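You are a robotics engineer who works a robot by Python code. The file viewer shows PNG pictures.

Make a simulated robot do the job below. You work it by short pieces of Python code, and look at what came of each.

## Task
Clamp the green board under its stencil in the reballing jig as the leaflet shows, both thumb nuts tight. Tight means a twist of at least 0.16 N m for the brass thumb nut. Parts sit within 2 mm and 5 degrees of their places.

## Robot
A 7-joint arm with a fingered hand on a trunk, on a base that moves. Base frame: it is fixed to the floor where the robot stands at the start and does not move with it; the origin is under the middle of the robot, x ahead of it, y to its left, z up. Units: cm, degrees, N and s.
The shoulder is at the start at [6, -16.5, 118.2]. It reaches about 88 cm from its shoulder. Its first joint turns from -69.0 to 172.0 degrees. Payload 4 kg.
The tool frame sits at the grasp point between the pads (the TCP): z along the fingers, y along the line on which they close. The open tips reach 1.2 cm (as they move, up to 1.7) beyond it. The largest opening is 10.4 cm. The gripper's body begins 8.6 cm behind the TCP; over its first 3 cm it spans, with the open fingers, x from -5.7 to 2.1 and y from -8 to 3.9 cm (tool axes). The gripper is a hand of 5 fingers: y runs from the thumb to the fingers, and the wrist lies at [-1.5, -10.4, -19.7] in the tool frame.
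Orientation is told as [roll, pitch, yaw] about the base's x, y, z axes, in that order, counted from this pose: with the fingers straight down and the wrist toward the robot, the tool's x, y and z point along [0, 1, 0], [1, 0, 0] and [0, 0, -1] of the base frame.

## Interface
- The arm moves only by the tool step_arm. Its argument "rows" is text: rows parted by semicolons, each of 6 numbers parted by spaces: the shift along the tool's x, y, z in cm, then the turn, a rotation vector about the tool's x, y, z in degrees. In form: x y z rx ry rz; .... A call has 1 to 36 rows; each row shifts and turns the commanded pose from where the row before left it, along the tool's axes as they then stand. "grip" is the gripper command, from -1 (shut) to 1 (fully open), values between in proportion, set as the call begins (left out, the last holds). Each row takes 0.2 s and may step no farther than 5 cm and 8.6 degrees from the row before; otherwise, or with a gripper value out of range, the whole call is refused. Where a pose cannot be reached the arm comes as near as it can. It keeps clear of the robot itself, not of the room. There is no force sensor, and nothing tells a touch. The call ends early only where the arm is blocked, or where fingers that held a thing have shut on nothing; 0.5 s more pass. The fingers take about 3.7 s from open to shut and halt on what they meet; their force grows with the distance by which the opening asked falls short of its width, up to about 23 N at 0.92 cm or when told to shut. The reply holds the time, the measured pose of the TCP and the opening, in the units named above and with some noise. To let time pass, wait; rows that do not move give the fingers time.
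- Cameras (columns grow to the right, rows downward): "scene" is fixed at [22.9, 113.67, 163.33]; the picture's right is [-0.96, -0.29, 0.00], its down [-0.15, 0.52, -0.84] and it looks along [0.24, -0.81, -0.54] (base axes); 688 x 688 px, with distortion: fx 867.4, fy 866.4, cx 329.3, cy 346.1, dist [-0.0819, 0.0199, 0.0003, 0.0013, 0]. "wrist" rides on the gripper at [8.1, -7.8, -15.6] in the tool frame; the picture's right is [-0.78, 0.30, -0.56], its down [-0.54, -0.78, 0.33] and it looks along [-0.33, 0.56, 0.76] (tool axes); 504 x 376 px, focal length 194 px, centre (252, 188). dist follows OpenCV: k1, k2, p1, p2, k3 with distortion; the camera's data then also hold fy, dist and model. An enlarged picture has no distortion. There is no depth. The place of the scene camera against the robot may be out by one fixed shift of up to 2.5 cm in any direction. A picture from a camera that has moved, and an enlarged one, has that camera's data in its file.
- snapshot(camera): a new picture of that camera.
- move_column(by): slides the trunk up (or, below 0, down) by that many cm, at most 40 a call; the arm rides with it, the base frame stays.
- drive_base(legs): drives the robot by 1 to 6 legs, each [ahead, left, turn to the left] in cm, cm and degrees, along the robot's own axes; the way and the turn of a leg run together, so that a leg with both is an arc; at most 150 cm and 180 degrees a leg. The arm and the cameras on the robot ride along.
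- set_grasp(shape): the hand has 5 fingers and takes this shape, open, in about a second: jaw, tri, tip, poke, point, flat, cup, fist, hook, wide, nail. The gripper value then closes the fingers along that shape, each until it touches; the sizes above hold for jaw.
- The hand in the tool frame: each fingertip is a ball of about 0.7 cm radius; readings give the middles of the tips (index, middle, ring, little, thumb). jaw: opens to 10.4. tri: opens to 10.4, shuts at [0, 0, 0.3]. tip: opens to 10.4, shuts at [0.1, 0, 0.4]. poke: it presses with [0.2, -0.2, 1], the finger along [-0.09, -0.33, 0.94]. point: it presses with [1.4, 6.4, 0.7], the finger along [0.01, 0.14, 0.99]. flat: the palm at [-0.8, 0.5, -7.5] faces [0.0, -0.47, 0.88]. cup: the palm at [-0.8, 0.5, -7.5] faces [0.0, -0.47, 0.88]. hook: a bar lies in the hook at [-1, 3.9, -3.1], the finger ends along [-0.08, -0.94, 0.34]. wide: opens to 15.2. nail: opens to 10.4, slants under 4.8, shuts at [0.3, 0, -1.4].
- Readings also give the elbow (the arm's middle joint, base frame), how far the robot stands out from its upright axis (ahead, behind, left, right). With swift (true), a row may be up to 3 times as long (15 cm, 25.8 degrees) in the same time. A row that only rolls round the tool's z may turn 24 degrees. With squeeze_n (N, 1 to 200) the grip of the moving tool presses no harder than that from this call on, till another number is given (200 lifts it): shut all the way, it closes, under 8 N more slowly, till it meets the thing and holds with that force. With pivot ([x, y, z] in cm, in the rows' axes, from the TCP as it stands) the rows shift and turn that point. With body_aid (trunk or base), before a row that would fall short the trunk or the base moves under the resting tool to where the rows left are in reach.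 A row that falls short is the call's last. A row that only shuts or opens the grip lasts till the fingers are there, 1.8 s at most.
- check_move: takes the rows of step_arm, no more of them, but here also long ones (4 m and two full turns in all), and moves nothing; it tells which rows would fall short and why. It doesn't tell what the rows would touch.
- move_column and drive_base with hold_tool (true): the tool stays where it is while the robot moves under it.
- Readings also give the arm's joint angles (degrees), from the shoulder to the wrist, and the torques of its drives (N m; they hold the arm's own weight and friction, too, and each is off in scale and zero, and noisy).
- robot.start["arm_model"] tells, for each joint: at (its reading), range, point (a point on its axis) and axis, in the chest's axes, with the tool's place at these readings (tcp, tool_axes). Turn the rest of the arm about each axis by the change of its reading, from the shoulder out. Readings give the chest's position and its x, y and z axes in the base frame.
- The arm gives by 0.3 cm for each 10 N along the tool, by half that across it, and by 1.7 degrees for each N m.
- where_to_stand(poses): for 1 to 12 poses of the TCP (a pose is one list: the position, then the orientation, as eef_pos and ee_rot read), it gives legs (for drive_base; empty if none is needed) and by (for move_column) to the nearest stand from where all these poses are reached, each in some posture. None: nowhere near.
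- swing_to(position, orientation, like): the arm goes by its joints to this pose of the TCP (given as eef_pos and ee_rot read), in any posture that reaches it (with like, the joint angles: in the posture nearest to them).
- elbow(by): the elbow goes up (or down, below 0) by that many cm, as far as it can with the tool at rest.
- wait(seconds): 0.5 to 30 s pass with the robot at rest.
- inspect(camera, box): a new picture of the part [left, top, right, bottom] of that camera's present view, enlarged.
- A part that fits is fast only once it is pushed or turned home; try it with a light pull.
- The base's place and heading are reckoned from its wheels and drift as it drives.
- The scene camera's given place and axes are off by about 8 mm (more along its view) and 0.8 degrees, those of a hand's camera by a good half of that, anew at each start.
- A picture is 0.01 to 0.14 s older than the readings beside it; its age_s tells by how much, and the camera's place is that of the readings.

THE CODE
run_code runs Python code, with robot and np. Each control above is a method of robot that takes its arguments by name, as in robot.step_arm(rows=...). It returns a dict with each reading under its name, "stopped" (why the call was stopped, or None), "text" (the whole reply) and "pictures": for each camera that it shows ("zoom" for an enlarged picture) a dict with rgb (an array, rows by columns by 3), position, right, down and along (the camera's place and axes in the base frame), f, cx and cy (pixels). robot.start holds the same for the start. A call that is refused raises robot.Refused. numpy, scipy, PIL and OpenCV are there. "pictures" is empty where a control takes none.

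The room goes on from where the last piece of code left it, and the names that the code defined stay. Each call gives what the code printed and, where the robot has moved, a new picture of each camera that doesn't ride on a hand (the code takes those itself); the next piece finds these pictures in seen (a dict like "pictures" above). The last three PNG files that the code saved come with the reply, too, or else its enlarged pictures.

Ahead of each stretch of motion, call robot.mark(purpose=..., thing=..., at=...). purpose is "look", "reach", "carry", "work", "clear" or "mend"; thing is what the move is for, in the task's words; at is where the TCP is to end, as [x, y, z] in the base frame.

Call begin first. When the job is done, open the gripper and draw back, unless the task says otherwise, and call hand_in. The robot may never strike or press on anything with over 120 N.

Request:
begin()

```text
The code runs in /workdir/runs/start0.
clock: 0.0
eef_pos: [20.81, 23.3, 114.46]
ee_rot: [0.0, 0.0, 0.1]
finger_gap: 10.37
shape: jaw
fingertips: [[0.53, 5.78, 0.35], [-1.08, 5.93, 0.39], [-2.83, 5.91, -0.03], [-4.28, 5.67, -1.91], [-0.02, -5.93, 0.19]]
joint angles: [135.3, -18.4, -75.6, 108.7, -78.6, 98.4, -51.1]
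joint torques: [5.76, 8.99, 4.67, -4.96, -0.9, 0.59, 0.03]
elbow: [28.01, -3.8, 140.86]
trunk travel left (down, up): [-67.7, 23.3]
robot x, y, heading: [0.06, 0.01, 0.3]
stands out: [36.2, 24.0, 27.1, 24.0]
chest position: [0.19, -0.07, 118.2]
chest axes: [[1.0, 0.0, -0.0014], [0.0, 1.0, -0.0002], [0.0014, 0.0002, 1.0]]
at 0 s; pictures: scene
```

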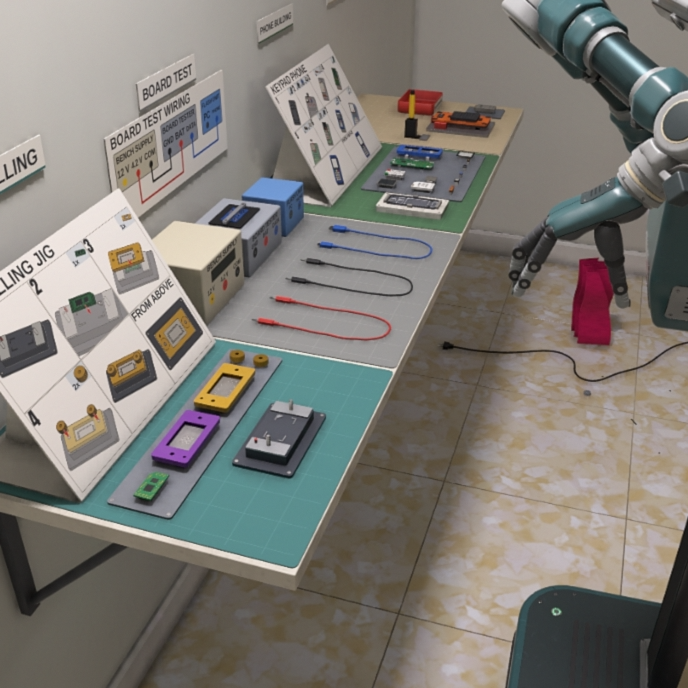

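```python
from PIL import Image
import cv2
print(robot.start.keys())
for k,v in robot.start.items():
    if k not in('pictures','text'): print(k,v)
for k,v in robot.start['pictures'].items():
    print(k,{a:b for a,b in v.items() if a!='rgb'})
def save(p,name):
    Image.fromarray(p['rgb'].astype(np.uint8)).save(name)
r=robot.inspect(camera='scene',box=[0,180,230,510]); z1=r['pictures']['zoom']; save(z1,'z1.png')
print({a:b for a,b in z1.items() if a!='rgb'},z1['rgb'].shape)
r=robot.inspect(camera='scene',box=[100,330,340,530]); z2=r['pictures']['zoom']; save(z2,'z2.png')
r=robot.snapshot(camera='wrist'); w=r['pictures']['wrist']; save(w,'w.png')
print({a:b for a,b in w.items() if a!='rgb'})
```

```text
dict_keys(['stopped', 'text', 'clock', 'eef_pos', 'ee_rot', 'finger_gap', 'shape', 'fingertips', 'joint angles', 'joint torques', 'elbow', 'trunk travel left (down, up)', 'robot x, y, heading', 'stands out', 'chest position', 'chest axes', 'pictures', 'arm_model'])
stopped None
clock 0.0
eef_pos [20.81, 23.3, 114.46]
ee_rot [0.0, 0.0, 0.1]
finger_gap 10.37
shape jaw
fingertips [[0.53, 5.78, 0.35], [-1.08, 5.93, 0.39], [-2.83, 5.91, -0.03], [-4.28, 5.67, -1.91], [-0.02, -5.93, 0.19]]
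joint angles [135.3, -18.4, -75.6, 108.7, -78.6, 98.4, -51.1]
joint torques [5.76, 8.99, 4.67, -4.96, -0.9, 0.59, 0.03]
elbow [28.01, -3.8, 140.86]
trunk travel left (down, up) [-67.7, 23.3]
robot x, y, heading [0.06, 0.01, 0.3]
stands out [36.2, 24.0, 27.1, 24.0]
chest position [0.19, -0.07, 118.2]
chest axes [[1.0, 0.0, -0.0014], [0.0, 1.0, -0.0002], [0.0014, 0.0002, 1.0]]
arm_model {'at': [135.33, -18.44, -75.63, 108.69, -78.65, 98.39, -51.08], 'range': [[-66.0, 170.0], [-23.0, 147.0], [-147.0, 147.0], [2.0, 144.0], [-164.0, 164.0], [-115.0, 115.0], [-172.0, 172.0]], 'point': [[5.84, -9.53, 0.0], [5.84, -16.53, -0.01], [12.63, -13.3, 6.89], [27.7, -3.94, 22.88], [22.72, 5.12, 21.49], [10.0, 21.86, 15.88], [13.32, 21.87, 11.49]], 'axis': [[0.0, -1.0, -0.0002], [0.7121, 0.0002, -0.702], [0.666, 0.3161, 0.6757], [-0.6347, -0.2356, 0.7359], [-0.5846, 0.7693, -0.2579], [-0.6204, -0.6286, -0.4689], [0.6025, 0.0007, -0.7981]], 'slides': [False, False, False, False, False, False, False], 'tcp': [20.47, 23.37, -3.83], 'tool_axes': [[-0.0008, 1.0, 0.0002], [1.0, 0.0008, 0.0009], [0.0009, 0.0002, -1.0]]}
scene {'position': array([ 22.9 , 113.67, 163.33]), 'right': array([-0.9578, -0.2875,  0.    ]), 'down': array([-0.1549,  0.5159, -0.8425]), 'along': array([ 0.2423, -0.807 , -0.5386]), 'f': 867.4, 'cx': 329.3, 'cy': 346.1, 'fy': 866.4, 'dist': array([-0.0819,  0.0199,  0.0003,  0.0013,  0.    ]), 'model': 'radial', 'age_s': 0.09}
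wrist {'position': array([ 13.09,  31.5 , 129.72]), 'right': array([ 0.298 , -0.7747,  0.5578]), 'down': array([-0.7773, -0.536 , -0.3294]), 'along': array([ 0.5541, -0.3354, -0.7619]), 'f': 194.0, 'cx': 252.0, 'cy': 188.0, 'age_s': 0.062}
{'position': array([ 22.9 , 113.67, 163.33]), 'right': array([-0.9578, -0.2875,  0.    ]), 'down': array([-0.1549,  0.5159, -0.8425]), 'along': array([ 0.2423, -0.807 , -0.5386]), 'f': 1777.7, 'cx': 756.9, 'cy': 346.4, 'age_s': 0.09} (688, 688, 3)
{'position': array([ 13.09,  31.5 , 129.72]), 'right': array([ 0.298 , -0.7747,  0.5578]), 'down': array([-0.7773, -0.536 , -0.3294]), 'along': array([ 0.5541, -0.3354, -0.7619]), 'f': 194.0, 'cx': 252.0, 'cy': 188.0, 'age_s': 0.062}
at 0 s; pictures: z1.png, z2.png, w.png
```

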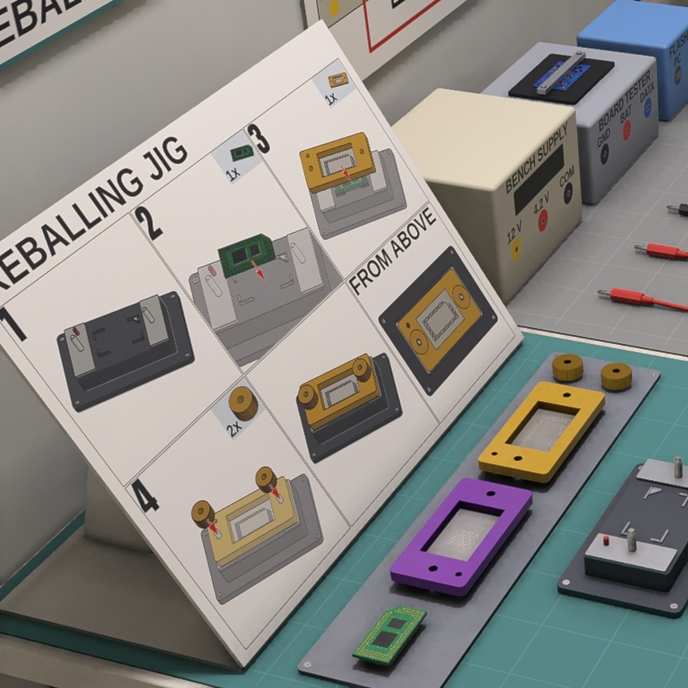

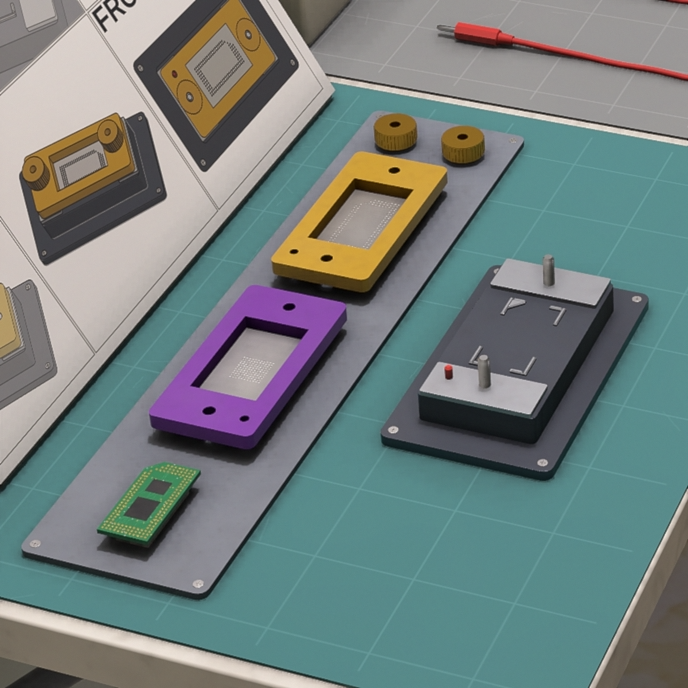

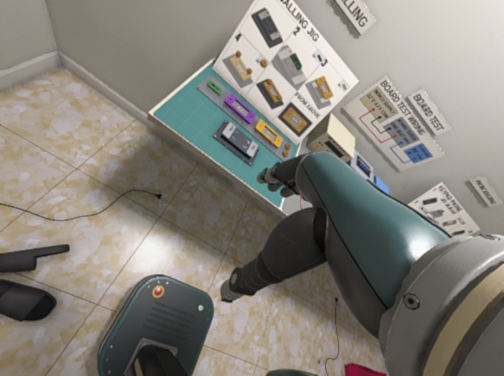

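```python
def zoom(box,name,cam='scene'):
    r=robot.inspect(camera=cam,box=box); z=r['pictures']['zoom']; save(z,name); return z
za=zoom([0,270,125,395],'a.png')
zb=zoom([90,200,215,325],'b.png')
zc=zoom([95,290,215,410],'c.png')
```

```text
at 0 s; pictures: a.png, b.png, c.png
```

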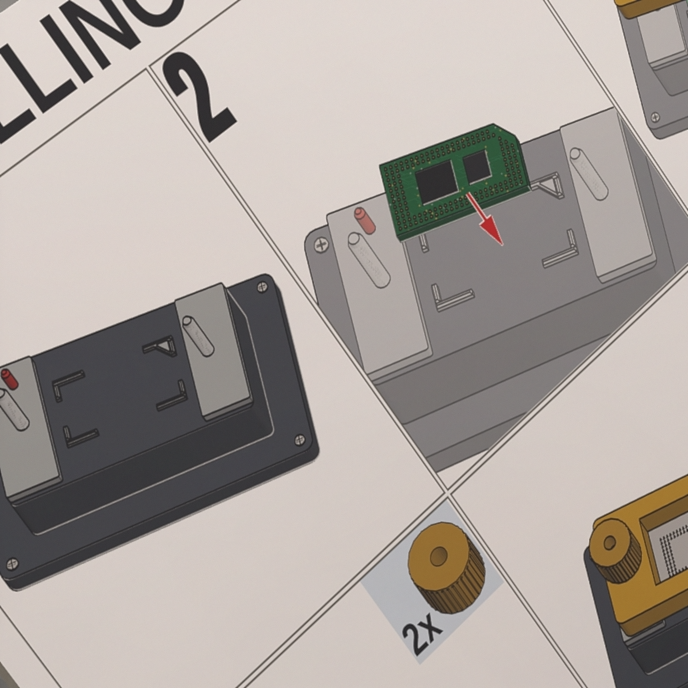

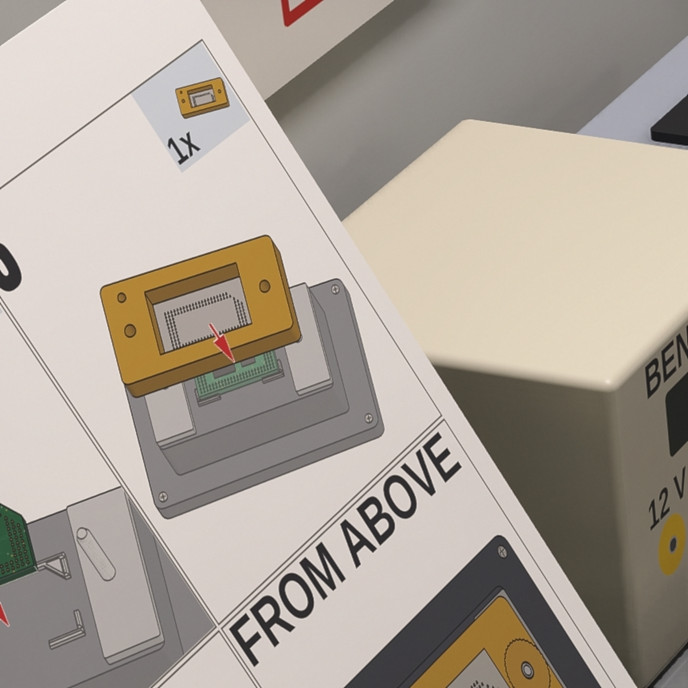

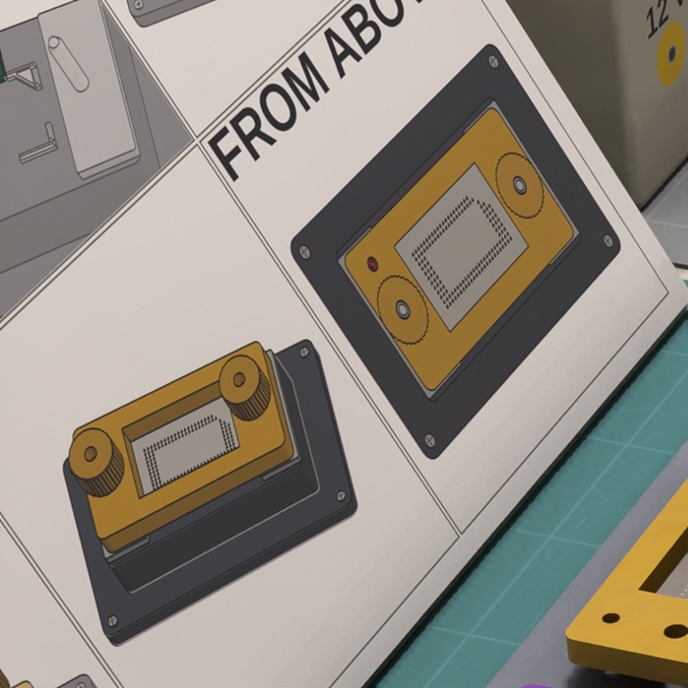

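```python
zj=zoom([222,380,337,495],'a.png')
zbd=zoom([105,410,220,525],'b.png')
zy=zoom([180,325,295,440],'c.png')
```

```text
at 0 s; pictures: a.png, b.png, c.png
```

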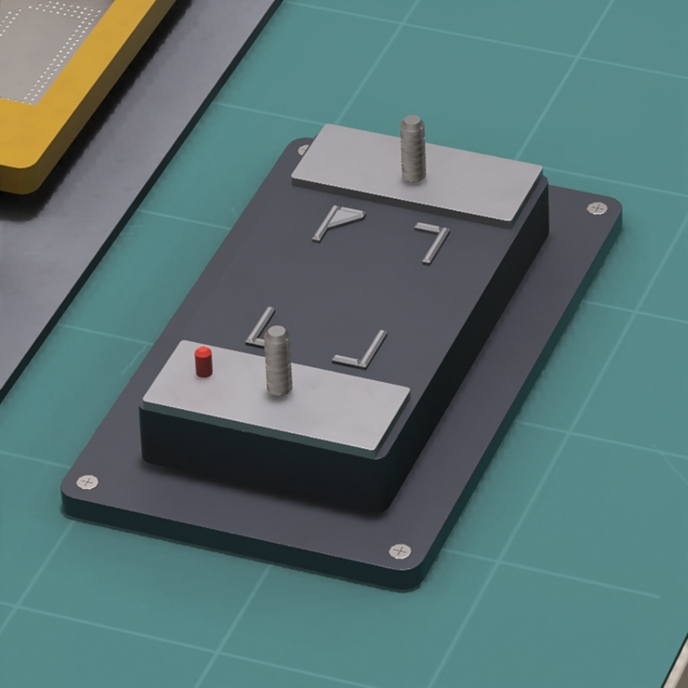

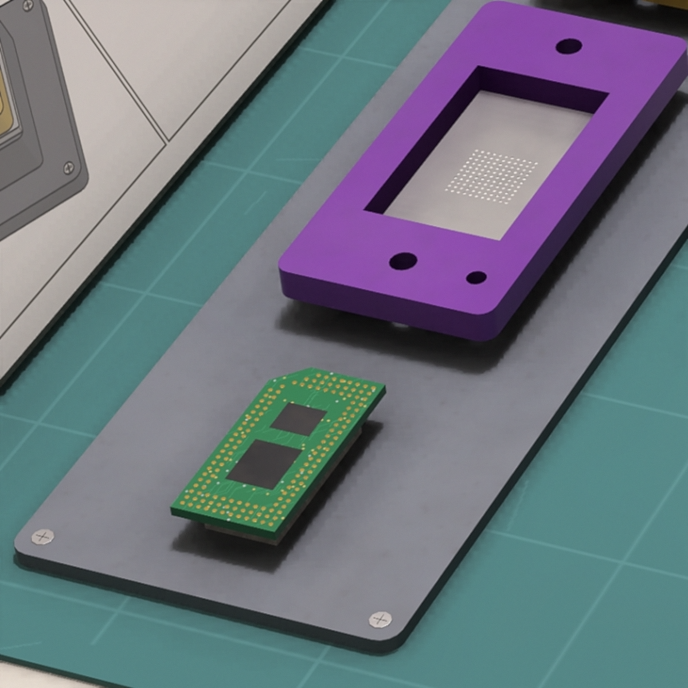

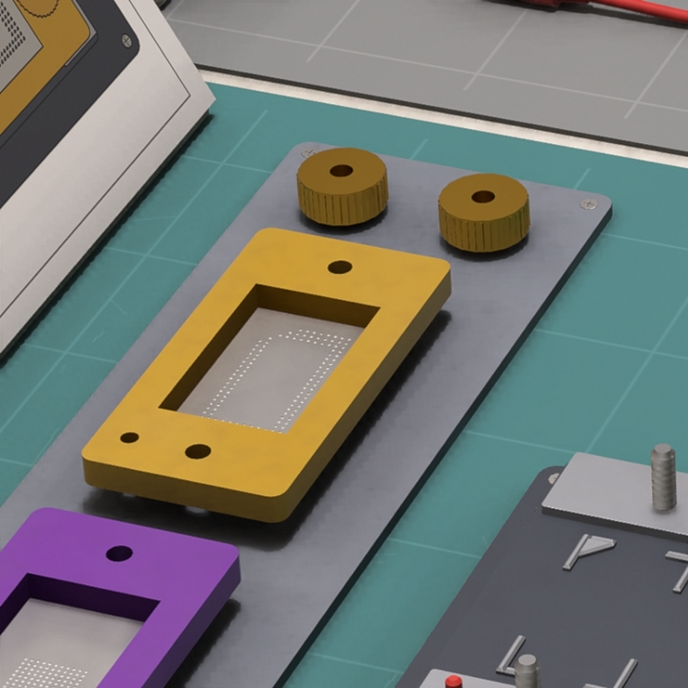

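```python
w0a=zoom([185,70,305,190],'a.png','wrist')
w0b=zoom([205,110,270,175],'b.png','wrist')
print({a:b for a,b in w0a.items() if a!='rgb'},w0a['rgb'].shape)
zh=zoom([490,160,660,330],'c.png')
```

```text
{'position': array([ 13.09,  31.5 , 129.72]), 'right': array([ 0.298 , -0.7747,  0.5578]), 'down': array([-0.7773, -0.536 , -0.3294]), 'along': array([ 0.5541, -0.3354, -0.7619]), 'f': 607.8, 'cx': 273.9, 'cy': 369.7, 'age_s': 0.062} (376, 504, 3)
at 0 s; pictures: a.png, b.png, c.png
```

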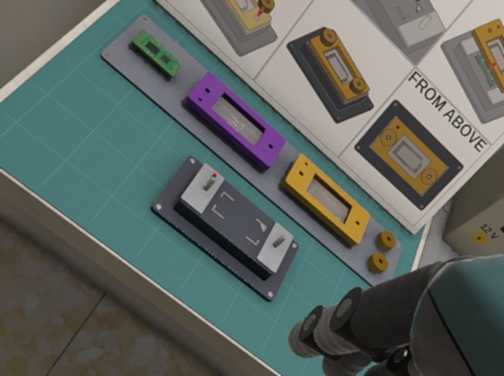

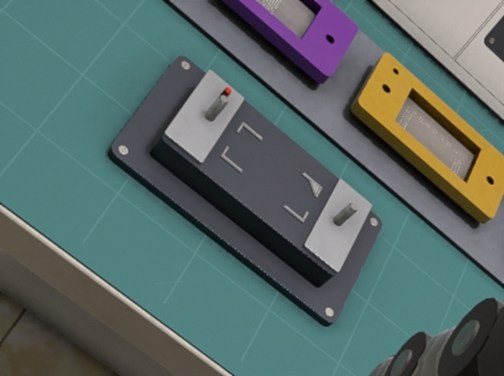

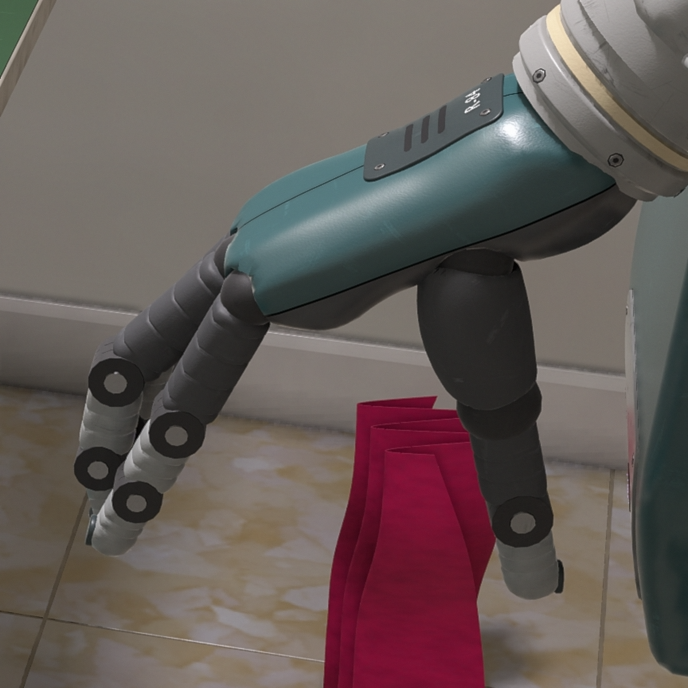

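```python
from scipy.spatial.transform import Rotation as Rot
np.set_printoptions(precision=2,suppress=True,linewidth=150)
def ray(p,u,v):
    d=np.array(p['along'])+np.array(p['right'])*(u-p['cx'])/p['f']+np.array(p['down'])*(v-p['cy'])/p['f']
    return np.array(p['position'],float),d/np.linalg.norm(d)
def proj(p,X):
    d=np.array(X,float)-p['position']; z=d@p['along']
    return np.stack([p['cx']+p['f']*(d@p['right'])/z,p['cy']+p['f']*(d@p['down'])/z],-1)
def onz(p,u,v,z):
    o,d=ray(p,u,v); return o+d*(z-o[2])/d[2]
def tri(obs):
    A=np.zeros((3,3));b=np.zeros(3)
    rs=[ray(*o) for o in obs]
    for o,d in rs:
        M=np.eye(3)-np.outer(d,d);A+=M;b+=M@o
    X=np.linalg.solve(A,b)
    return X,[round(float(np.linalg.norm(np.cross(X-o,d))),2) for o,d in rs]
for n,a,b in [('s++',(87,482),(185,65)),('s-+',(400,551),(123,150)),('s--',(597,208),(329,312)),('s+-',(305,150),(374,221)),('red',(203,351),(228,91)),('stud2',(412,120),(353,207))]:
    print(n,*tri([(zj,*a),(w0b,*b)]))
for n,a,b in [('yh1',(198,451),(386.5,88.5)),('yk',(129,437),(395,71.5)),('yh2',(340,267),(490,180.5))]:
    print(n,*tri([(zy,*a),(w0b,*b)]))
for n,a,b in [('nutA',(341,171),(387,239)),('nutB',(483,197),(378,262))]:
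    print(n,*tri([(zy,*a),(w0a,*b)]))
print('board',*tri([(zbd,264,463),(w0a,152,47)]))
R0=np.array([[0,1,0],[1,0,0],[0,0,-1.]]).T
def Rof(rot): return Rot.from_euler('xyz',rot,degrees=True).as_matrix()@R0
s=robot.start
for t in s['fingertips']:
    X=np.array(s['eef_pos'])+Rof(s['ee_rot'])@t
    print(X,proj(zh,X),proj(w0a,X),proj(w,X))
```

```text
s++ [61.87 28.51 84.85] [0.22, 0.22]
s-+ [53.99 28.84 84.95] [0.26, 0.26]
s-- [53.57 15.   84.84] [0.23, 0.23]
s+- [61.52 14.62 84.75] [0.18, 0.18]
red [59.77 26.07 87.31] [0.27, 0.27]
stud2 [57.58 17.36 88.36] [0.25, 0.25]
yh1 [69.94 17.78 86.11] [0.13, 0.13]
yk [71.86 17.71 86.07] [0.15, 0.15]
yh2 [69.68  8.88 86.02] [0.1, 0.1]
nutA [71.62  4.03 85.63] [0.14, 0.14]
nutB [67.34  4.22 85.6 ] [0.23, 0.23]
board [70.52 38.03 85.71] [0.21, 0.21]
[ 26.59  23.84 114.11] [128.13 562.37] [308.51 335.21] [263.05 176.99]
[ 26.74  22.23 114.07] [128.58 537.13] [341.68 356.58] [273.63 183.81]
[ 26.72  20.48 114.49] [137.12 497.65] [383.06 378.34] [286.84 190.76]
[ 26.49  19.03 116.37] [157.89 421.23] [447.12 388.33] [307.29 193.95]
[ 14.88  23.27 114.27] [547.39 606.32] [207.01 687.2 ] [230.65 289.34]
at 0 s; pictures: none, as the robot has not moved
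```

```python
sb=zoom([127,463,177,513],'a.png')
sn=zoom([250,395,310,455],'b.png')
snut=zoom([222,335,274,387],'c.png')
for n,uv in [('plug',(160,196)),('cable',(100,210)),('cable2',(0,203)),('slip1',(68,248)),('slip2',(55,300)),('slip2b',(20,320)),('base',(150,275)),('base',(212,298)),('base',(130,295)),('base',(98,365))]:
    print(n,onz(w,*uv,0), onz(w,*uv,25))
print('table edge',onz(z2,590,688,84.3),onz(z2,688,490,84.3))
print('leaflet foot',onz(z2,333,100,84.3),onz(z2,0,485,84.3))
```

```text
plug [60.58 32.73  0.  ] [51.43 32.49 25.  ]
cable [37.48 53.62  0.  ] [32.78 49.36 25.  ]
cable2 [22.26 85.51  0.  ] [20.49 75.1  25.  ]
slip1 [15.98 53.26  0.  ] [15.43 49.06 25.  ]
slip2 [-3.76 43.62  0.  ] [-0.51 41.28 25.  ]
slip2b [-12.9   49.26   0.  ] [-7.89 45.84 25.  ]
base [18.36 13.33  0.  ] [17.34 16.83 25.  ]
base [ 19.42 -26.99   0.  ] [ 18.2  -15.72  25.  ]
base [ 6.87 17.08  0.  ] [ 8.07 19.86 25.  ]
base [-20.66  13.45   0.  ] [-14.16  16.93  25.  ]
table edge [47.7 41.3 84.3] [47.18 27.76 84.3 ]
leaflet foot [77.11  0.51 84.3 ] [78.88 36.9  84.3 ]
at 0 s; pictures: a.png, b.png, c.png
```

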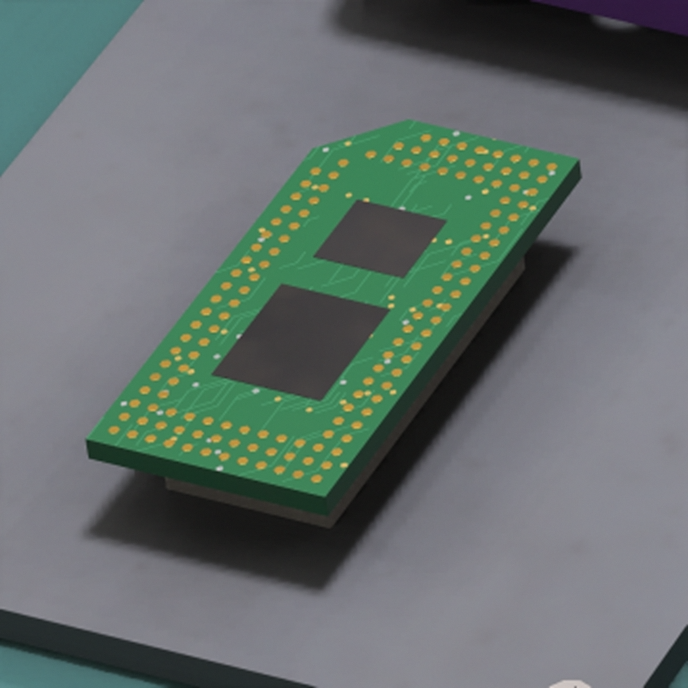

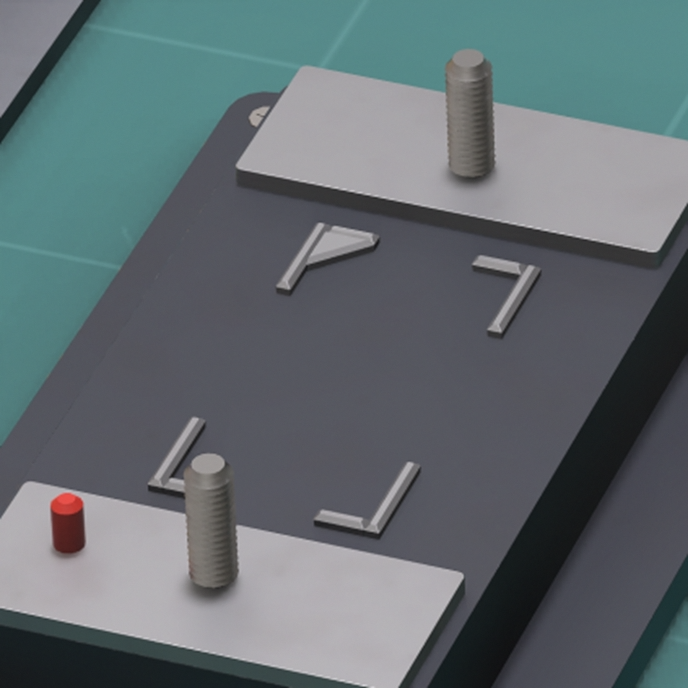

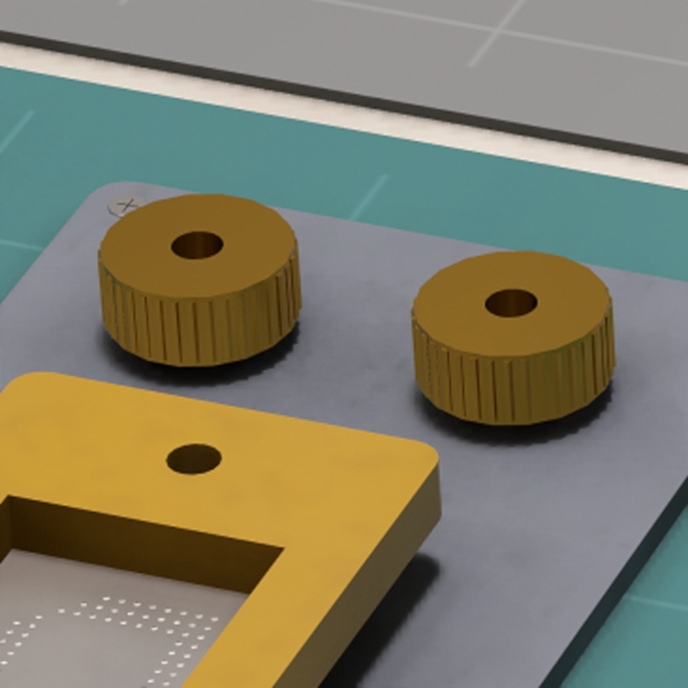

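```python
zb_=85.7
C=[onz(sb,*uv,zb_) for uv in [(86,440),(326,497),(580,160),(412,120),(313,149)]]
for c in C: print(c)
print('board w,l',np.linalg.norm(C[0]-C[1]),np.linalg.norm(C[1]-C[2]), 'yaw',np.degrees(np.arctan2(*(C[0]-C[1])[[1,0]])),np.degrees(np.arctan2(*(C[1]-C[2])[[1,0]]))-90,'ctr',(C[0]+C[2])/2)
def height(p,top,bot,ztop):
    X=onz(p,*top,ztop); zs=np.linspace(0,5,1001); P=proj(p,X-np.outer(zs,[0,0,1])); i=np.argmin(np.linalg.norm(P-bot,axis=1)); return zs[i],P[i]-bot
print('board t',height(sb,(326,497),(327,515),zb_))
print('pad t',height(sn,(655,251),(656,267),86.6))
print('stud',height(sn,(208,463),(213,575),88.4),height(sn,(468,58),(471,165),88.4))
print('pin',height(sn,(67,498),(69,544),87.3))
print('block',height(zj,(380,458),(382,511),86.35))
S1=onz(sn,208,463,88.4);S2=onz(sn,468,58,88.4);print(S1,S2,np.linalg.norm(S1-S2),np.degrees(np.arctan2(*(S1-S2)[[1,0]]))-90)
N=[onz(sn,*uv,86.5) for uv in [(149,485),(378,531),(541,268),(319,223)]]
for i in range(4): print(N[i],np.linalg.norm(N[i]-N[(i+1)%4]))
print('wall w',np.linalg.norm(onz(sn,407,462,86.5)-onz(sn,420,465,86.5)))
print('nut d',np.linalg.norm(onz(snut,412,303,85.6)-onz(snut,612,303,85.6)),'hole',np.linalg.norm(onz(snut,485,303,85.6)-onz(snut,538,303,85.6)),height(snut,(512,357),(513,425),85.6))
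print('stud d',np.linalg.norm(onz(sn,186,500,88)-onz(sn,235,500,88)))
print('st hole',np.linalg.norm(onz(snut,166,459,86.05)-onz(snut,222,459,86.05)),height(snut,(438,460),(440,517),86.05))
def ortho(p,cx,cy,z,half,n=688,name=None,grid=1):
    # x up, y left
    t=np.linspace(half,-half,n); X,Y=np.meshgrid(cx+t,cy+t,indexing='ij')
    P=proj(p,np.stack([X,Y,np.full_like(X,z)],-1)).astype(np.float32)
    im=cv2.remap(p['rgb'].astype(np.uint8),P[...,0],P[...,1],cv2.INTER_CUBIC)
    if grid:
        for g in np.arange(np.ceil((cx-half)/grid)*grid,cx+half,grid):
            r_=int(round((cx+half-g)/(2*half)*(n-1))); cv2.line(im,(0,r_),(12,r_),(255,255,255),1); cv2.putText(im,'%g'%g,(14,r_+4),0,0.4,(255,255,255),1)
        for g in np.arange(np.ceil((cy-half)/grid)*grid,cy+half,grid):
            c_=int(round((cy+half-g)/(2*half)*(n-1))); cv2.line(im,(c_,0),(c_,12),(255,255,255),1); cv2.putText(im,'%g'%g,(c_-8,26),0,0.4,(255,255,255),1)
    if name: Image.fromarray(im).save(name)
    return im
ortho(w,15,20,0,60,name='a.png',grid=10);ortho(zy,69.8,11,86.05,9,name='b.png');ortho(zj,57.7,21.7,86.5,8,name='c.png');
```

```text
[72.1  39.69 85.7 ]
[69.5  39.75 85.7 ]
[69.3  34.59 85.7 ]
[71.17 34.52 85.7 ]
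[71.93 35.21 85.7 ]
board w,l 2.5919206577666696 5.165756257500273 yaw -1.313011642400659 -2.284314935971878 ctr [70.7  37.14 85.7 ]
board t (np.float64(0.25), array([ 1.27, -0.02]))
pad t (np.float64(0.27), array([-1.29, -0.12]))
stud (np.float64(1.75), array([-0.1 , -0.11])) (np.float64(1.72), array([-0.39, -0.12]))
pin (np.float64(0.735), array([0.18, 0.02]))
block (np.float64(1.61), array([-0.4 ,  0.01]))
[58.12 25.83 88.4 ] [57.78 17.07 88.4 ] 8.760221057322822 -2.1715923833335893
[59.56 24.22 86.5 ] 3.0110686846039747
[56.55 24.26 86.5 ] 5.617112269684351
[56.31 18.65 86.5 ] 3.0286654922696643
[59.34 18.56 86.5 ] 5.65990634155999
wall w 0.1742341050902427
nut d 2.469879518790908 hole 0.6545180724795917 (np.float64(1.02), array([ 1.84, -0.13]))
stud d 0.5930132447953337
st hole 0.6734995082521981 (np.float64(0.845), array([ 0.54, -0.16]))
at 0 s; pictures: a.png, b.png, c.png
```

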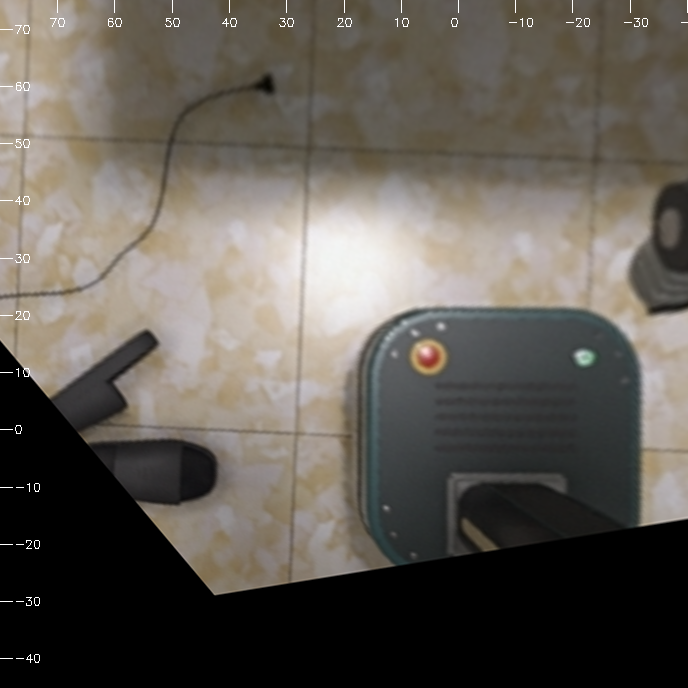

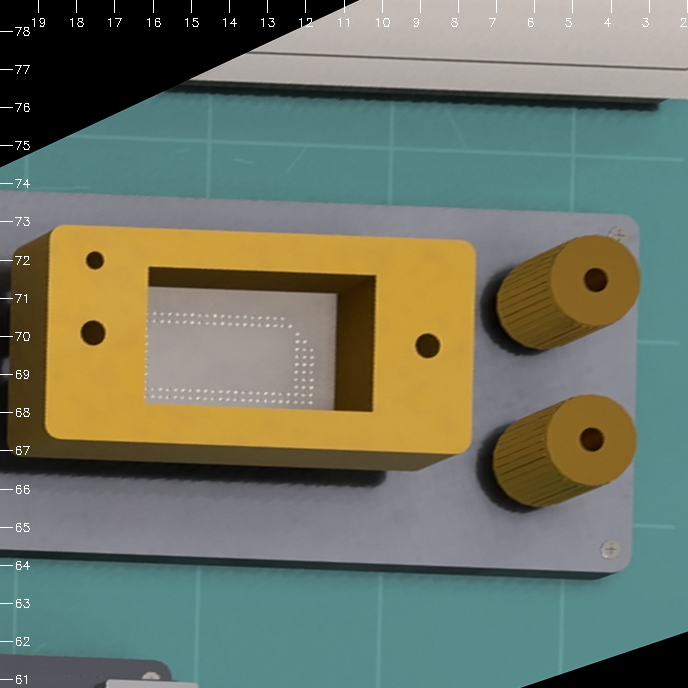

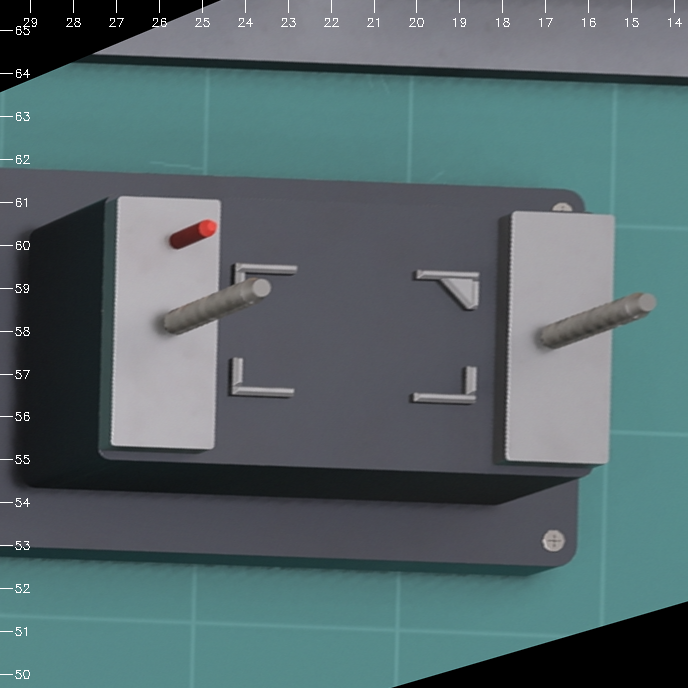

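```python
def rows_between(P0,Rm0,P1,Rm1,n):
    rv=Rot.from_matrix(Rm0.T@Rm1).as_rotvec()/n
    out=[];R=Rm0.copy();d=(np.array(P1,float)-P0)/n
    for i in range(n):
        out.append(list(R.T@d)+list(np.degrees(rv)));R=R@Rot.from_rotvec(rv).as_matrix()
    return out
def fmt(rows): return '; '.join(' '.join('%.4f'%v for v in r) for r in rows)
P0=np.array(s['eef_pos']);Rm0=Rof(s['ee_rot'])
rows=rows_between(P0,Rm0,[40,0,88],Rof([0,0,40]),4)+[[0,0,0,0,0,-10]]*20
r=robot.check_move(rows=fmt(rows));print(r)
rows=rows_between(P0,Rm0,[40,0,88],Rof([0,0,40]),4)+[[0,0,0,0,0,10]]*20
r=robot.check_move(rows=fmt(rows));print(r)
print(robot.where_to_stand(poses=[[70.7,37.2,86,0,0,0],[58,21.5,87,0,0,0],[70,13,86,0,0,0],[71.6,4,86,0,0,90],[58,26,88,0,0,150],[58,17,88,0,0,-40]]))
```

```text
{'stopped': None, 'text': 'would fall short: row 9, 10, 11, 12, 13, 14, 15, 16, 17, 18, 19, 20, 21, 22, 23, 24 (row 9: joint 3, 7 at its end (1 is at the shoulder); short by 0.1 cm and 10.0 degrees; another posture of the arm reaches the last pose; with body_aid the robot looks for a place from which the rows are in reach)\nfingertips at the last pose, as now bent (base frame): [[37.4, -5.2, 87.5], [35.9, -4.5, 87.4], [34.4, -3.6, 87.8], [33.2, -2.7, 89.7], [42.8, 5.2, 87.6]]', 'would fall short': 'row 9, 10, 11, 12, 13, 14, 15, 16, 17, 18, 19, 20, 21, 22, 23, 24 (row 9: joint 3, 7 at its end (1 is at the shoulder); short by 0.1 cm and 10.0 degrees; another posture of the arm reaches the last pose; with body_aid the robot looks for a place from which the rows are in reach)', 'fingertips at the last pose, as now bent (base frame)': [[37.4, -5.2, 87.5], [35.9, -4.5, 87.4], [34.4, -3.6, 87.8], [33.2, -2.7, 89.7], [42.8, 5.2, 87.6]], 'pictures': {}}
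{'stopped': None, 'text': 'every row is in reach\nfingertips at the last pose, as now bent (base frame): [[34.6, -2.5, 87.5], [33.9, -0.9, 87.4], [33.3, 0.7, 87.8], [33.0, 2.2, 89.7], [45.3, 2.1, 87.6]]', 'every row is in reach': '', 'fingertips at the last pose, as now bent (base frame)': [[34.6, -2.5, 87.5], [33.9, -0.9, 87.4], [33.3, 0.7, 87.8], [33.0, 2.2, 89.7], [45.3, 2.1, 87.6]], 'pictures': {}}
{'stopped': None, 'text': 'legs: [[22.5, 15.0, 0.0]]\nby: 0.0', 'legs': [[22.5, 15.0, 0.0]], 'by': 0.0, 'pictures': {}}
at 0 s; pictures: scene
```

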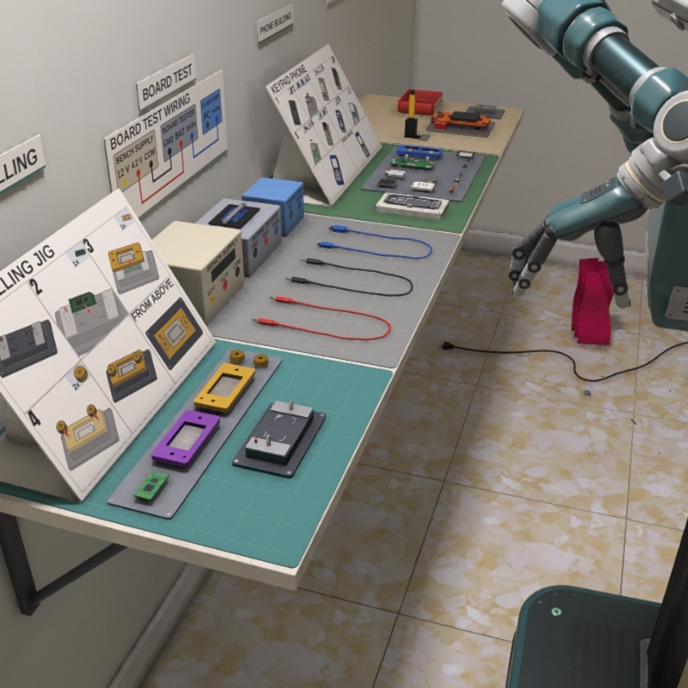

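```python
import re
AM=s['arm_model'];QA=np.array(AM['at']);QR=np.array(AM['range']);PT=np.array(AM['point']);AX=np.array(AM['axis']);AX/=np.linalg.norm(AX,axis=1)[:,None]
def fk(q,full=False):
    R=np.eye(3);t=np.zeros(3);ps=[];axs=[]
    for i in range(7):
        ps.append(R@PT[i]+t);axs.append(R@AX[i])
        Ri=Rot.from_rotvec(AX[i]*np.radians(q[i]-QA[i])).as_matrix()
        t=t+R@(PT[i]-Ri@PT[i]);R=R@Ri
    p=R@np.array(AM['tcp'])+t;Rt=R@np.array(AM['tool_axes']).T
    if not full: return p,Rt
    ps=np.array(ps);axs=np.array(axs)
    J=np.vstack([np.cross(axs,p-ps).T,axs.T])
    return p,Rt,J,ps
def first_short(rows):
    r=robot.check_move(rows=fmt(rows))
    if 'would fall short' not in r: return None,''
    t=r['would fall short'];return int(re.search(r'row (\d+)',t).group(1)),t[t.find('('):][:60]
for bx,by,bz in [(15,15,0),(20,15,0),(20,10,0),(15,15,-10),(20,15,-10),(25,15,-10),(15,15,-18),(20,15,-18)]:
    off=np.array([bx,by,bz]);out=[]
    a=rows_between(P0,Rm0,np.array([70.7,37.2,85.5])-off,Rof([0,0,0]),2)
    out.append(('board',first_short(a)))
    for st in ([58,26,88],[58,17,88]):
        b=a+rows_between(np.array([70.7,37.2,85.5])-off,Rof([0,0,0]),np.array(st)-off,Rof([0,0,0]),2)
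        k1,t1=first_short(b+[[0,0,0,0,0,-10]]*25);k2,t2=first_short(b+[[0,0,0,0,0,10]]*25)
        out.append(((k1-5)*10 if k1 else 250,t1[8:40],-(k2-5)*10 if k2 else -250,t2[8:40]))
    print(bx,by,bz,out)
```

```text
15 15 0 [('board', (None, '')), (110, ' joint 3, 5 at its end (1 is at ', -250, ''), (70, ' joint 3 at its end (1 is at the', -250, '')]
20 15 0 [('board', (None, '')), (120, ' joint 3, 5 at its end (1 is at ', -250, ''), (80, ' joint 3, 7 at its end (1 is at ', -250, '')]
20 10 0 [('board', (None, '')), (140, ' joint 3, 5 at its end (1 is at ', -250, ''), (100, ' joint 3, 5 at its end (1 is at ', -250, '')]
15 15 -10 [('board', (None, '')), (80, ' joint 7 at its end (1 is at the', -250, ''), (70, ' joint 7 at its end (1 is at the', -250, '')]
20 15 -10 [('board', (None, '')), (150, ' joint 3, 5 at its end (1 is at ', -250, ''), (80, ' joint 7 at its end (1 is at the', -250, '')]
25 15 -10 [('board', (None, '')), (180, ' joint 3, 5 at its end (1 is at ', -250, ''), (-10, 'joint 4 at its end (1 is at the ', 10, 'joint 4 at its end (1 is at the ')]
15 15 -18 [('board', (None, '')), (80, ' joint 7 at its end (1 is at the', -250, ''), (70, ' joint 7 at its end (1 is at the', -250, '')]
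20 15 -18 [('board', (None, '')), (80, ' joint 7 at its end (1 is at the', -250, ''), (70, ' joint 7 at its end (1 is at the', -250, '')]
at 0 s; pictures: scene
```

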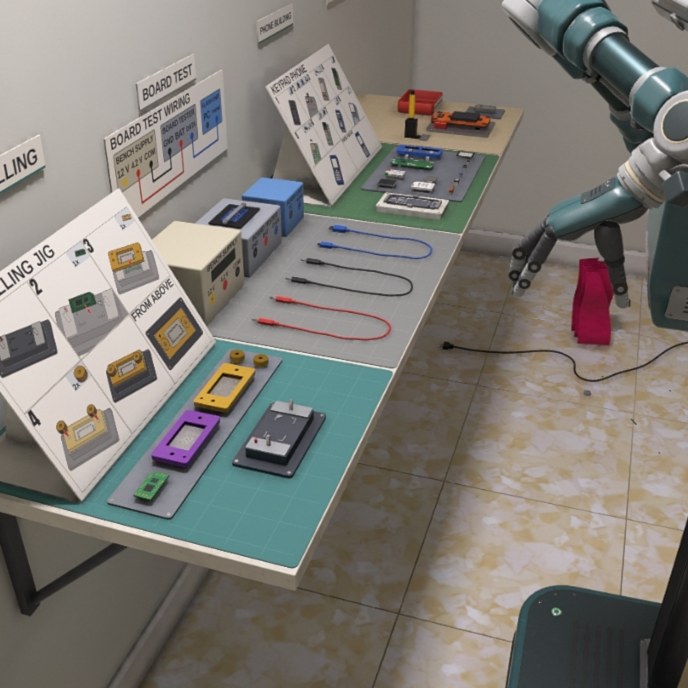

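```python
def show(r):
    print({k:r[k] for k in ('stopped','clock','eef_pos','ee_rot','finger_gap','fingertips','joint angles','joint torques','elbow','robot x, y, heading','chest position') if k in r})
robot.mark(purpose='reach',thing='green board',at=[70.7,37.2,85.5])
r=robot.set_grasp(shape='nail');show(r)
r=robot.drive_base(legs=[[18,14,0]]);show(r);last=r
w1=robot.snapshot(camera='wrist')['pictures']['wrist'];save(w1,'a.png')
```

```text
{'stopped': None, 'clock': 0.9, 'eef_pos': [20.82, 23.3, 114.45], 'ee_rot': [0.0, 0.1, 0.1], 'finger_gap': 10.32, 'fingertips': [[-0.04, 5.8, 0.34], [-0.86, -0.29, -4.16], [-2.52, -0.7, -4.95], [-3.55, -0.88, -5.51], [-0.02, -5.93, 0.19]], 'joint angles': [135.3, -18.4, -75.7, 108.7, -78.6, 98.4, -51.1], 'joint torques': [5.47, 9.27, 4.78, -4.74, -0.87, 0.51, 0.0], 'elbow': [28.01, -3.8, 140.86], 'robot x, y, heading': [0.06, 0.01, 0.3], 'chest position': [0.18, -0.07, 118.2]}
{'stopped': None, 'clock': 3.1, 'eef_pos': [38.43, 37.01, 114.22], 'ee_rot': [-0.1, 0.2, 0.2], 'finger_gap': 10.4, 'fingertips': [[0.02, 5.77, 0.15], [-0.91, -0.38, -4.79], [-2.48, -0.74, -5.43], [-3.57, -0.77, -6.06], [0.05, -5.97, 0.23]], 'joint angles': [135.2, -18.4, -75.7, 108.6, -78.7, 98.3, -51.2], 'joint torques': [5.84, 8.66, 5.25, -4.75, -0.72, 0.68, 0.07], 'elbow': [45.57, 9.87, 141.21], 'robot x, y, heading': [17.88, 13.28, 0.2], 'chest position': [17.81, 13.53, 118.2]}
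at 3 s; pictures: scene, a.png
```

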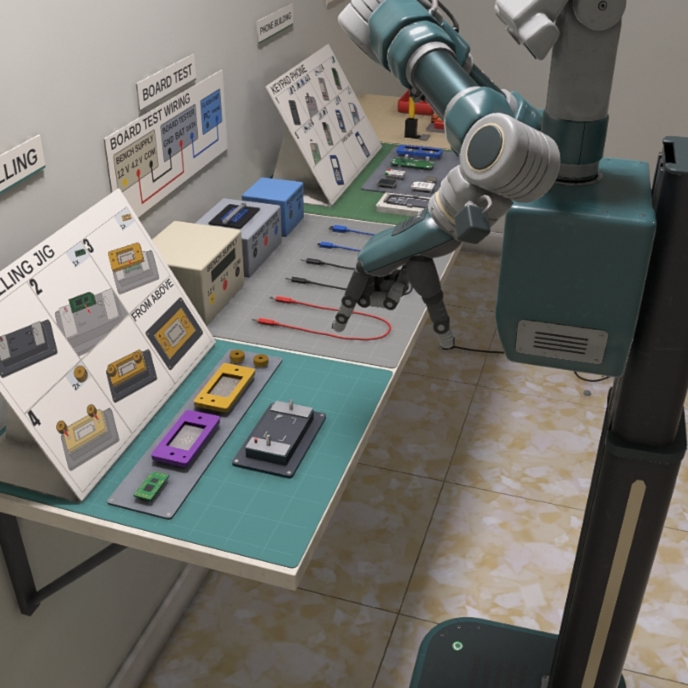

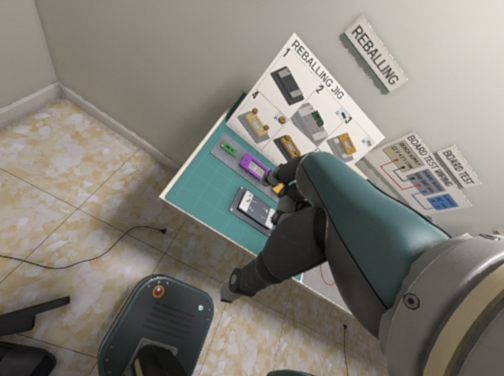

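```python
ps=[]
for i in range(6):
    rr=robot.snapshot(camera='wrist');p=rr['pictures']['wrist'];print(p['position'],np.round(p['along'],4).tolist(),np.round(p['right'],4).tolist())
print(rr.keys(), rr['text'])
w1a=zoom([215,175,295,235],'a.png','wrist')
w1b=zoom([200,125,280,185],'b.png','wrist')
h1=zoom([325,235,465,375],'c.png')
r1=last
for p_,r_ in((w,s),(w1,r1)):
    R=Rof(r_['ee_rot']);print(np.round(R.T@(p_['position']-r_['eef_pos']),3).tolist(),np.round(R.T@np.array([p_['right'],p_['down'],p_['along']]).T,4).tolist())
```

```text
[ 30.81  45.07 129.77] [0.5539, -0.333, -0.7631] [0.2997, -0.7753, 0.556]
[ 30.81  45.07 129.77] [0.5539, -0.333, -0.7631] [0.2997, -0.7753, 0.556]
[ 30.81  45.07 129.77] [0.5539, -0.333, -0.7631] [0.2997, -0.7753, 0.556]
[ 30.81  45.07 129.77] [0.5539, -0.333, -0.7631] [0.2997, -0.7753, 0.556]
[ 30.81  45.07 129.77] [0.5539, -0.333, -0.7631] [0.2997, -0.7753, 0.556]
[ 30.81  45.07 129.77] [0.5539, -0.333, -0.7631] [0.2997, -0.7753, 0.556]
dict_keys(['stopped', 'text', 'taken', 'pictures']) taken
[8.213, -7.706, -15.26] [[-0.7752, -0.5346, -0.3364], [0.2966, -0.7782, 0.5535], [-0.5578, 0.3294, 0.7619]]
[8.059, -7.646, -15.537] [[-0.7773, -0.5333, -0.3336], [0.295, -0.7775, 0.5554], [-0.5557, 0.3332, 0.7617]]
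at 3 s; pictures: a.png, b.png, c.png
```

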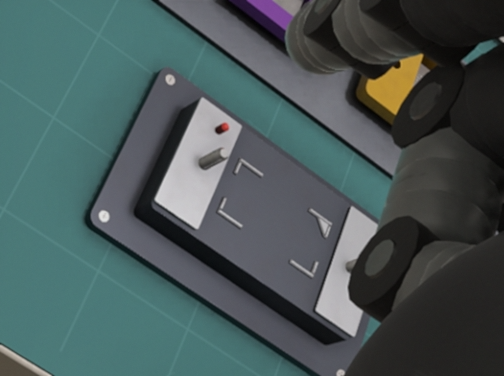

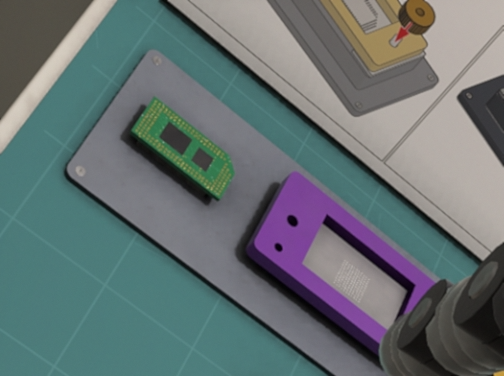

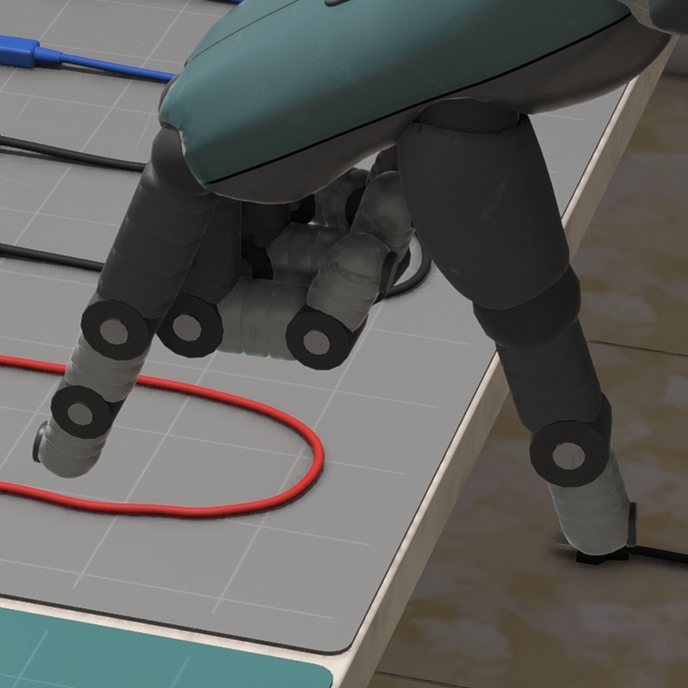

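```python
cmdP=np.array([38.5,36.95,114.42]);cmdR=Rof([0,0.05,0.2])
LOG=[]
def G(gap): return float(np.clip(2*gap/10.4-1,-1,1))
def send(poses,**kw):
    global cmdP,cmdR,last
    rows=[];P,R=cmdP.copy(),cmdR.copy()
    for p,Rn in poses:
        rows.append(list(R.T@(np.array(p,float)-P))+list(np.degrees(Rot.from_matrix(R.T@Rn).as_rotvec())));P,R=np.array(p,float),Rn
    r=robot.step_arm(rows=fmt(rows),**kw)
    cmdP,cmdR=P,R;last=r;LOG.append((P.copy(),R.copy(),{k:v for k,v in r.items() if k!='pictures'}))
    return r
def eul(R): return Rot.from_matrix(R@R0.T).as_euler('xyz',degrees=True)
def path(pts,rot=None,step=3.5,dstep=7,n=None,ease=True):
    # Bezier curve through control points pts, eased
    C=np.array([cmdP]+[np.array(p,float) for p in pts]);R1=cmdR if rot is None else Rof(rot)
    t=np.linspace(0,1,400)[:,None];B=[np.repeat(c[None],400,0) for c in C]
    while len(B)>1: B=[(1-t)*a+t*b for a,b in zip(B[:-1],B[1:])]
    B=B[0];L=np.r_[0,np.cumsum(np.linalg.norm(np.diff(B,axis=0),axis=1))]+np.linspace(0,1e-9,400)
    rv=Rot.from_matrix(cmdR.T@R1).as_rotvec()
    k=1.5 if ease else 1
    if n is None: n=int(max(1,np.ceil(k*L[-1]/step),np.ceil(k*np.degrees(np.linalg.norm(rv))/dstep)))
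    u=np.arange(1,n+1)/n
    if ease: u=3*u**2-2*u**3
    return [(np.array([np.interp(a*L[-1],L,B[:,j]) for j in range(3)]),cmdR@Rot.from_rotvec(rv*a).as_matrix()) for a in u]
def rep(r=None):
    r=r or last
    print('t',r['clock'],'stop',r['stopped'],'cmd',cmdP,eul(cmdR),'| meas',r['eef_pos'],r['ee_rot'],'gap',r['finger_gap'],'idx',r['fingertips'][0],'th',r['fingertips'][4],'\n   q',r['joint angles'],'tq',r['joint torques'])
def wrist():
    return robot.snapshot(camera='wrist')['pictures']['wrist']
r=send(path([[62,37.2,96]],[0,0,-2]),grip=G(4.0));rep();print(r['fingertips'],r['pictures'].keys())
w2=wrist();save(w2,'a.png');r2=r
R=Rof(r['ee_rot']);print(R.T@(w2['position']-r['eef_pos']))
```

```text
t 6.7 stop None cmd [62.  37.2 96. ] [ 0.  0. -2.] | meas [61.92, 37.41, 95.73] [-0.1, 0.2, -2.0] gap 4.1 idx [0.17, 2.79, -1.44] th [0.1, -2.86, -1.56] 
   q [90.5, -9.6, -94.5, 94.3, -125.5, 95.9, -74.5] tq [11.26, -0.13, 7.06, -0.44, -1.02, 0.22, 0.03]
[[0.17, 2.79, -1.44], [-0.91, -0.38, -4.79], [-2.48, -0.74, -5.43], [-3.59, -0.82, -6.18], [0.1, -2.86, -1.56]] dict_keys([])
[  7.9   -7.88 -15.55]
at 7 s; pictures: scene, a.png
```

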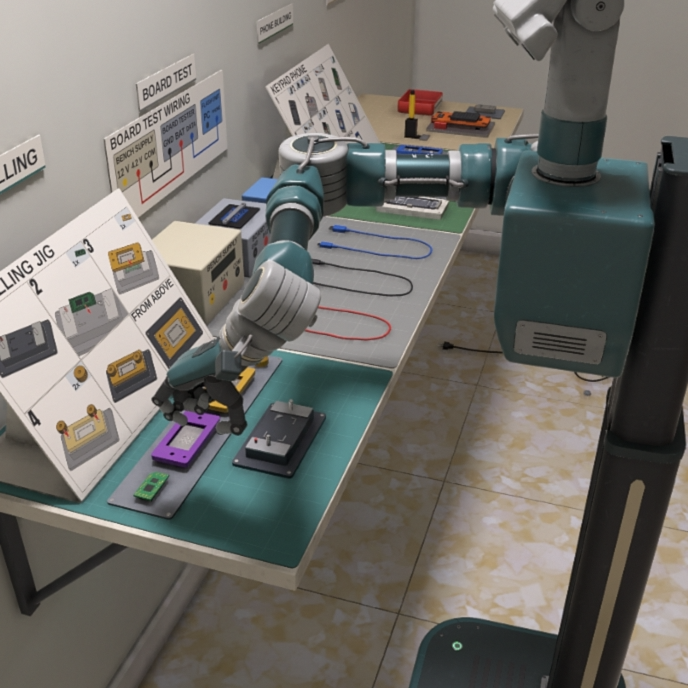

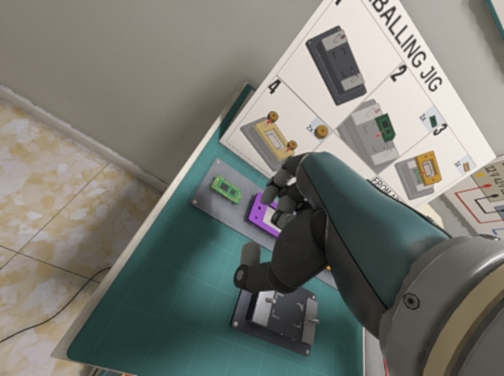

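```python
h2=zoom([145,345,260,460],'a.png')
w2a=zoom([220,275,325,360],'b.png','wrist')
w2b=zoom([185,150,295,235],'c.png','wrist')
for t in r['fingertips']:
    X=np.array(r['eef_pos'])+Rof(r['ee_rot'])@t
    print(X,proj(h2,X),proj(w2b,X))
```

```text
[64.72 37.48 97.16] [228.66 485.14] [361.69 194.96]
[ 61.53  36.52 100.52] [376.46 355.03] [475.43 309.59]
[ 61.11  34.97 101.17] [422.72 290.37] [560.39 362.73]
[ 61.    33.86 101.92] [446.3  231.99] [636.87 389.51]
[59.07 37.61 97.3 ] [477.38 532.17] [289.63 434.46]
at 7 s; pictures: a.png, b.png, c.png
```

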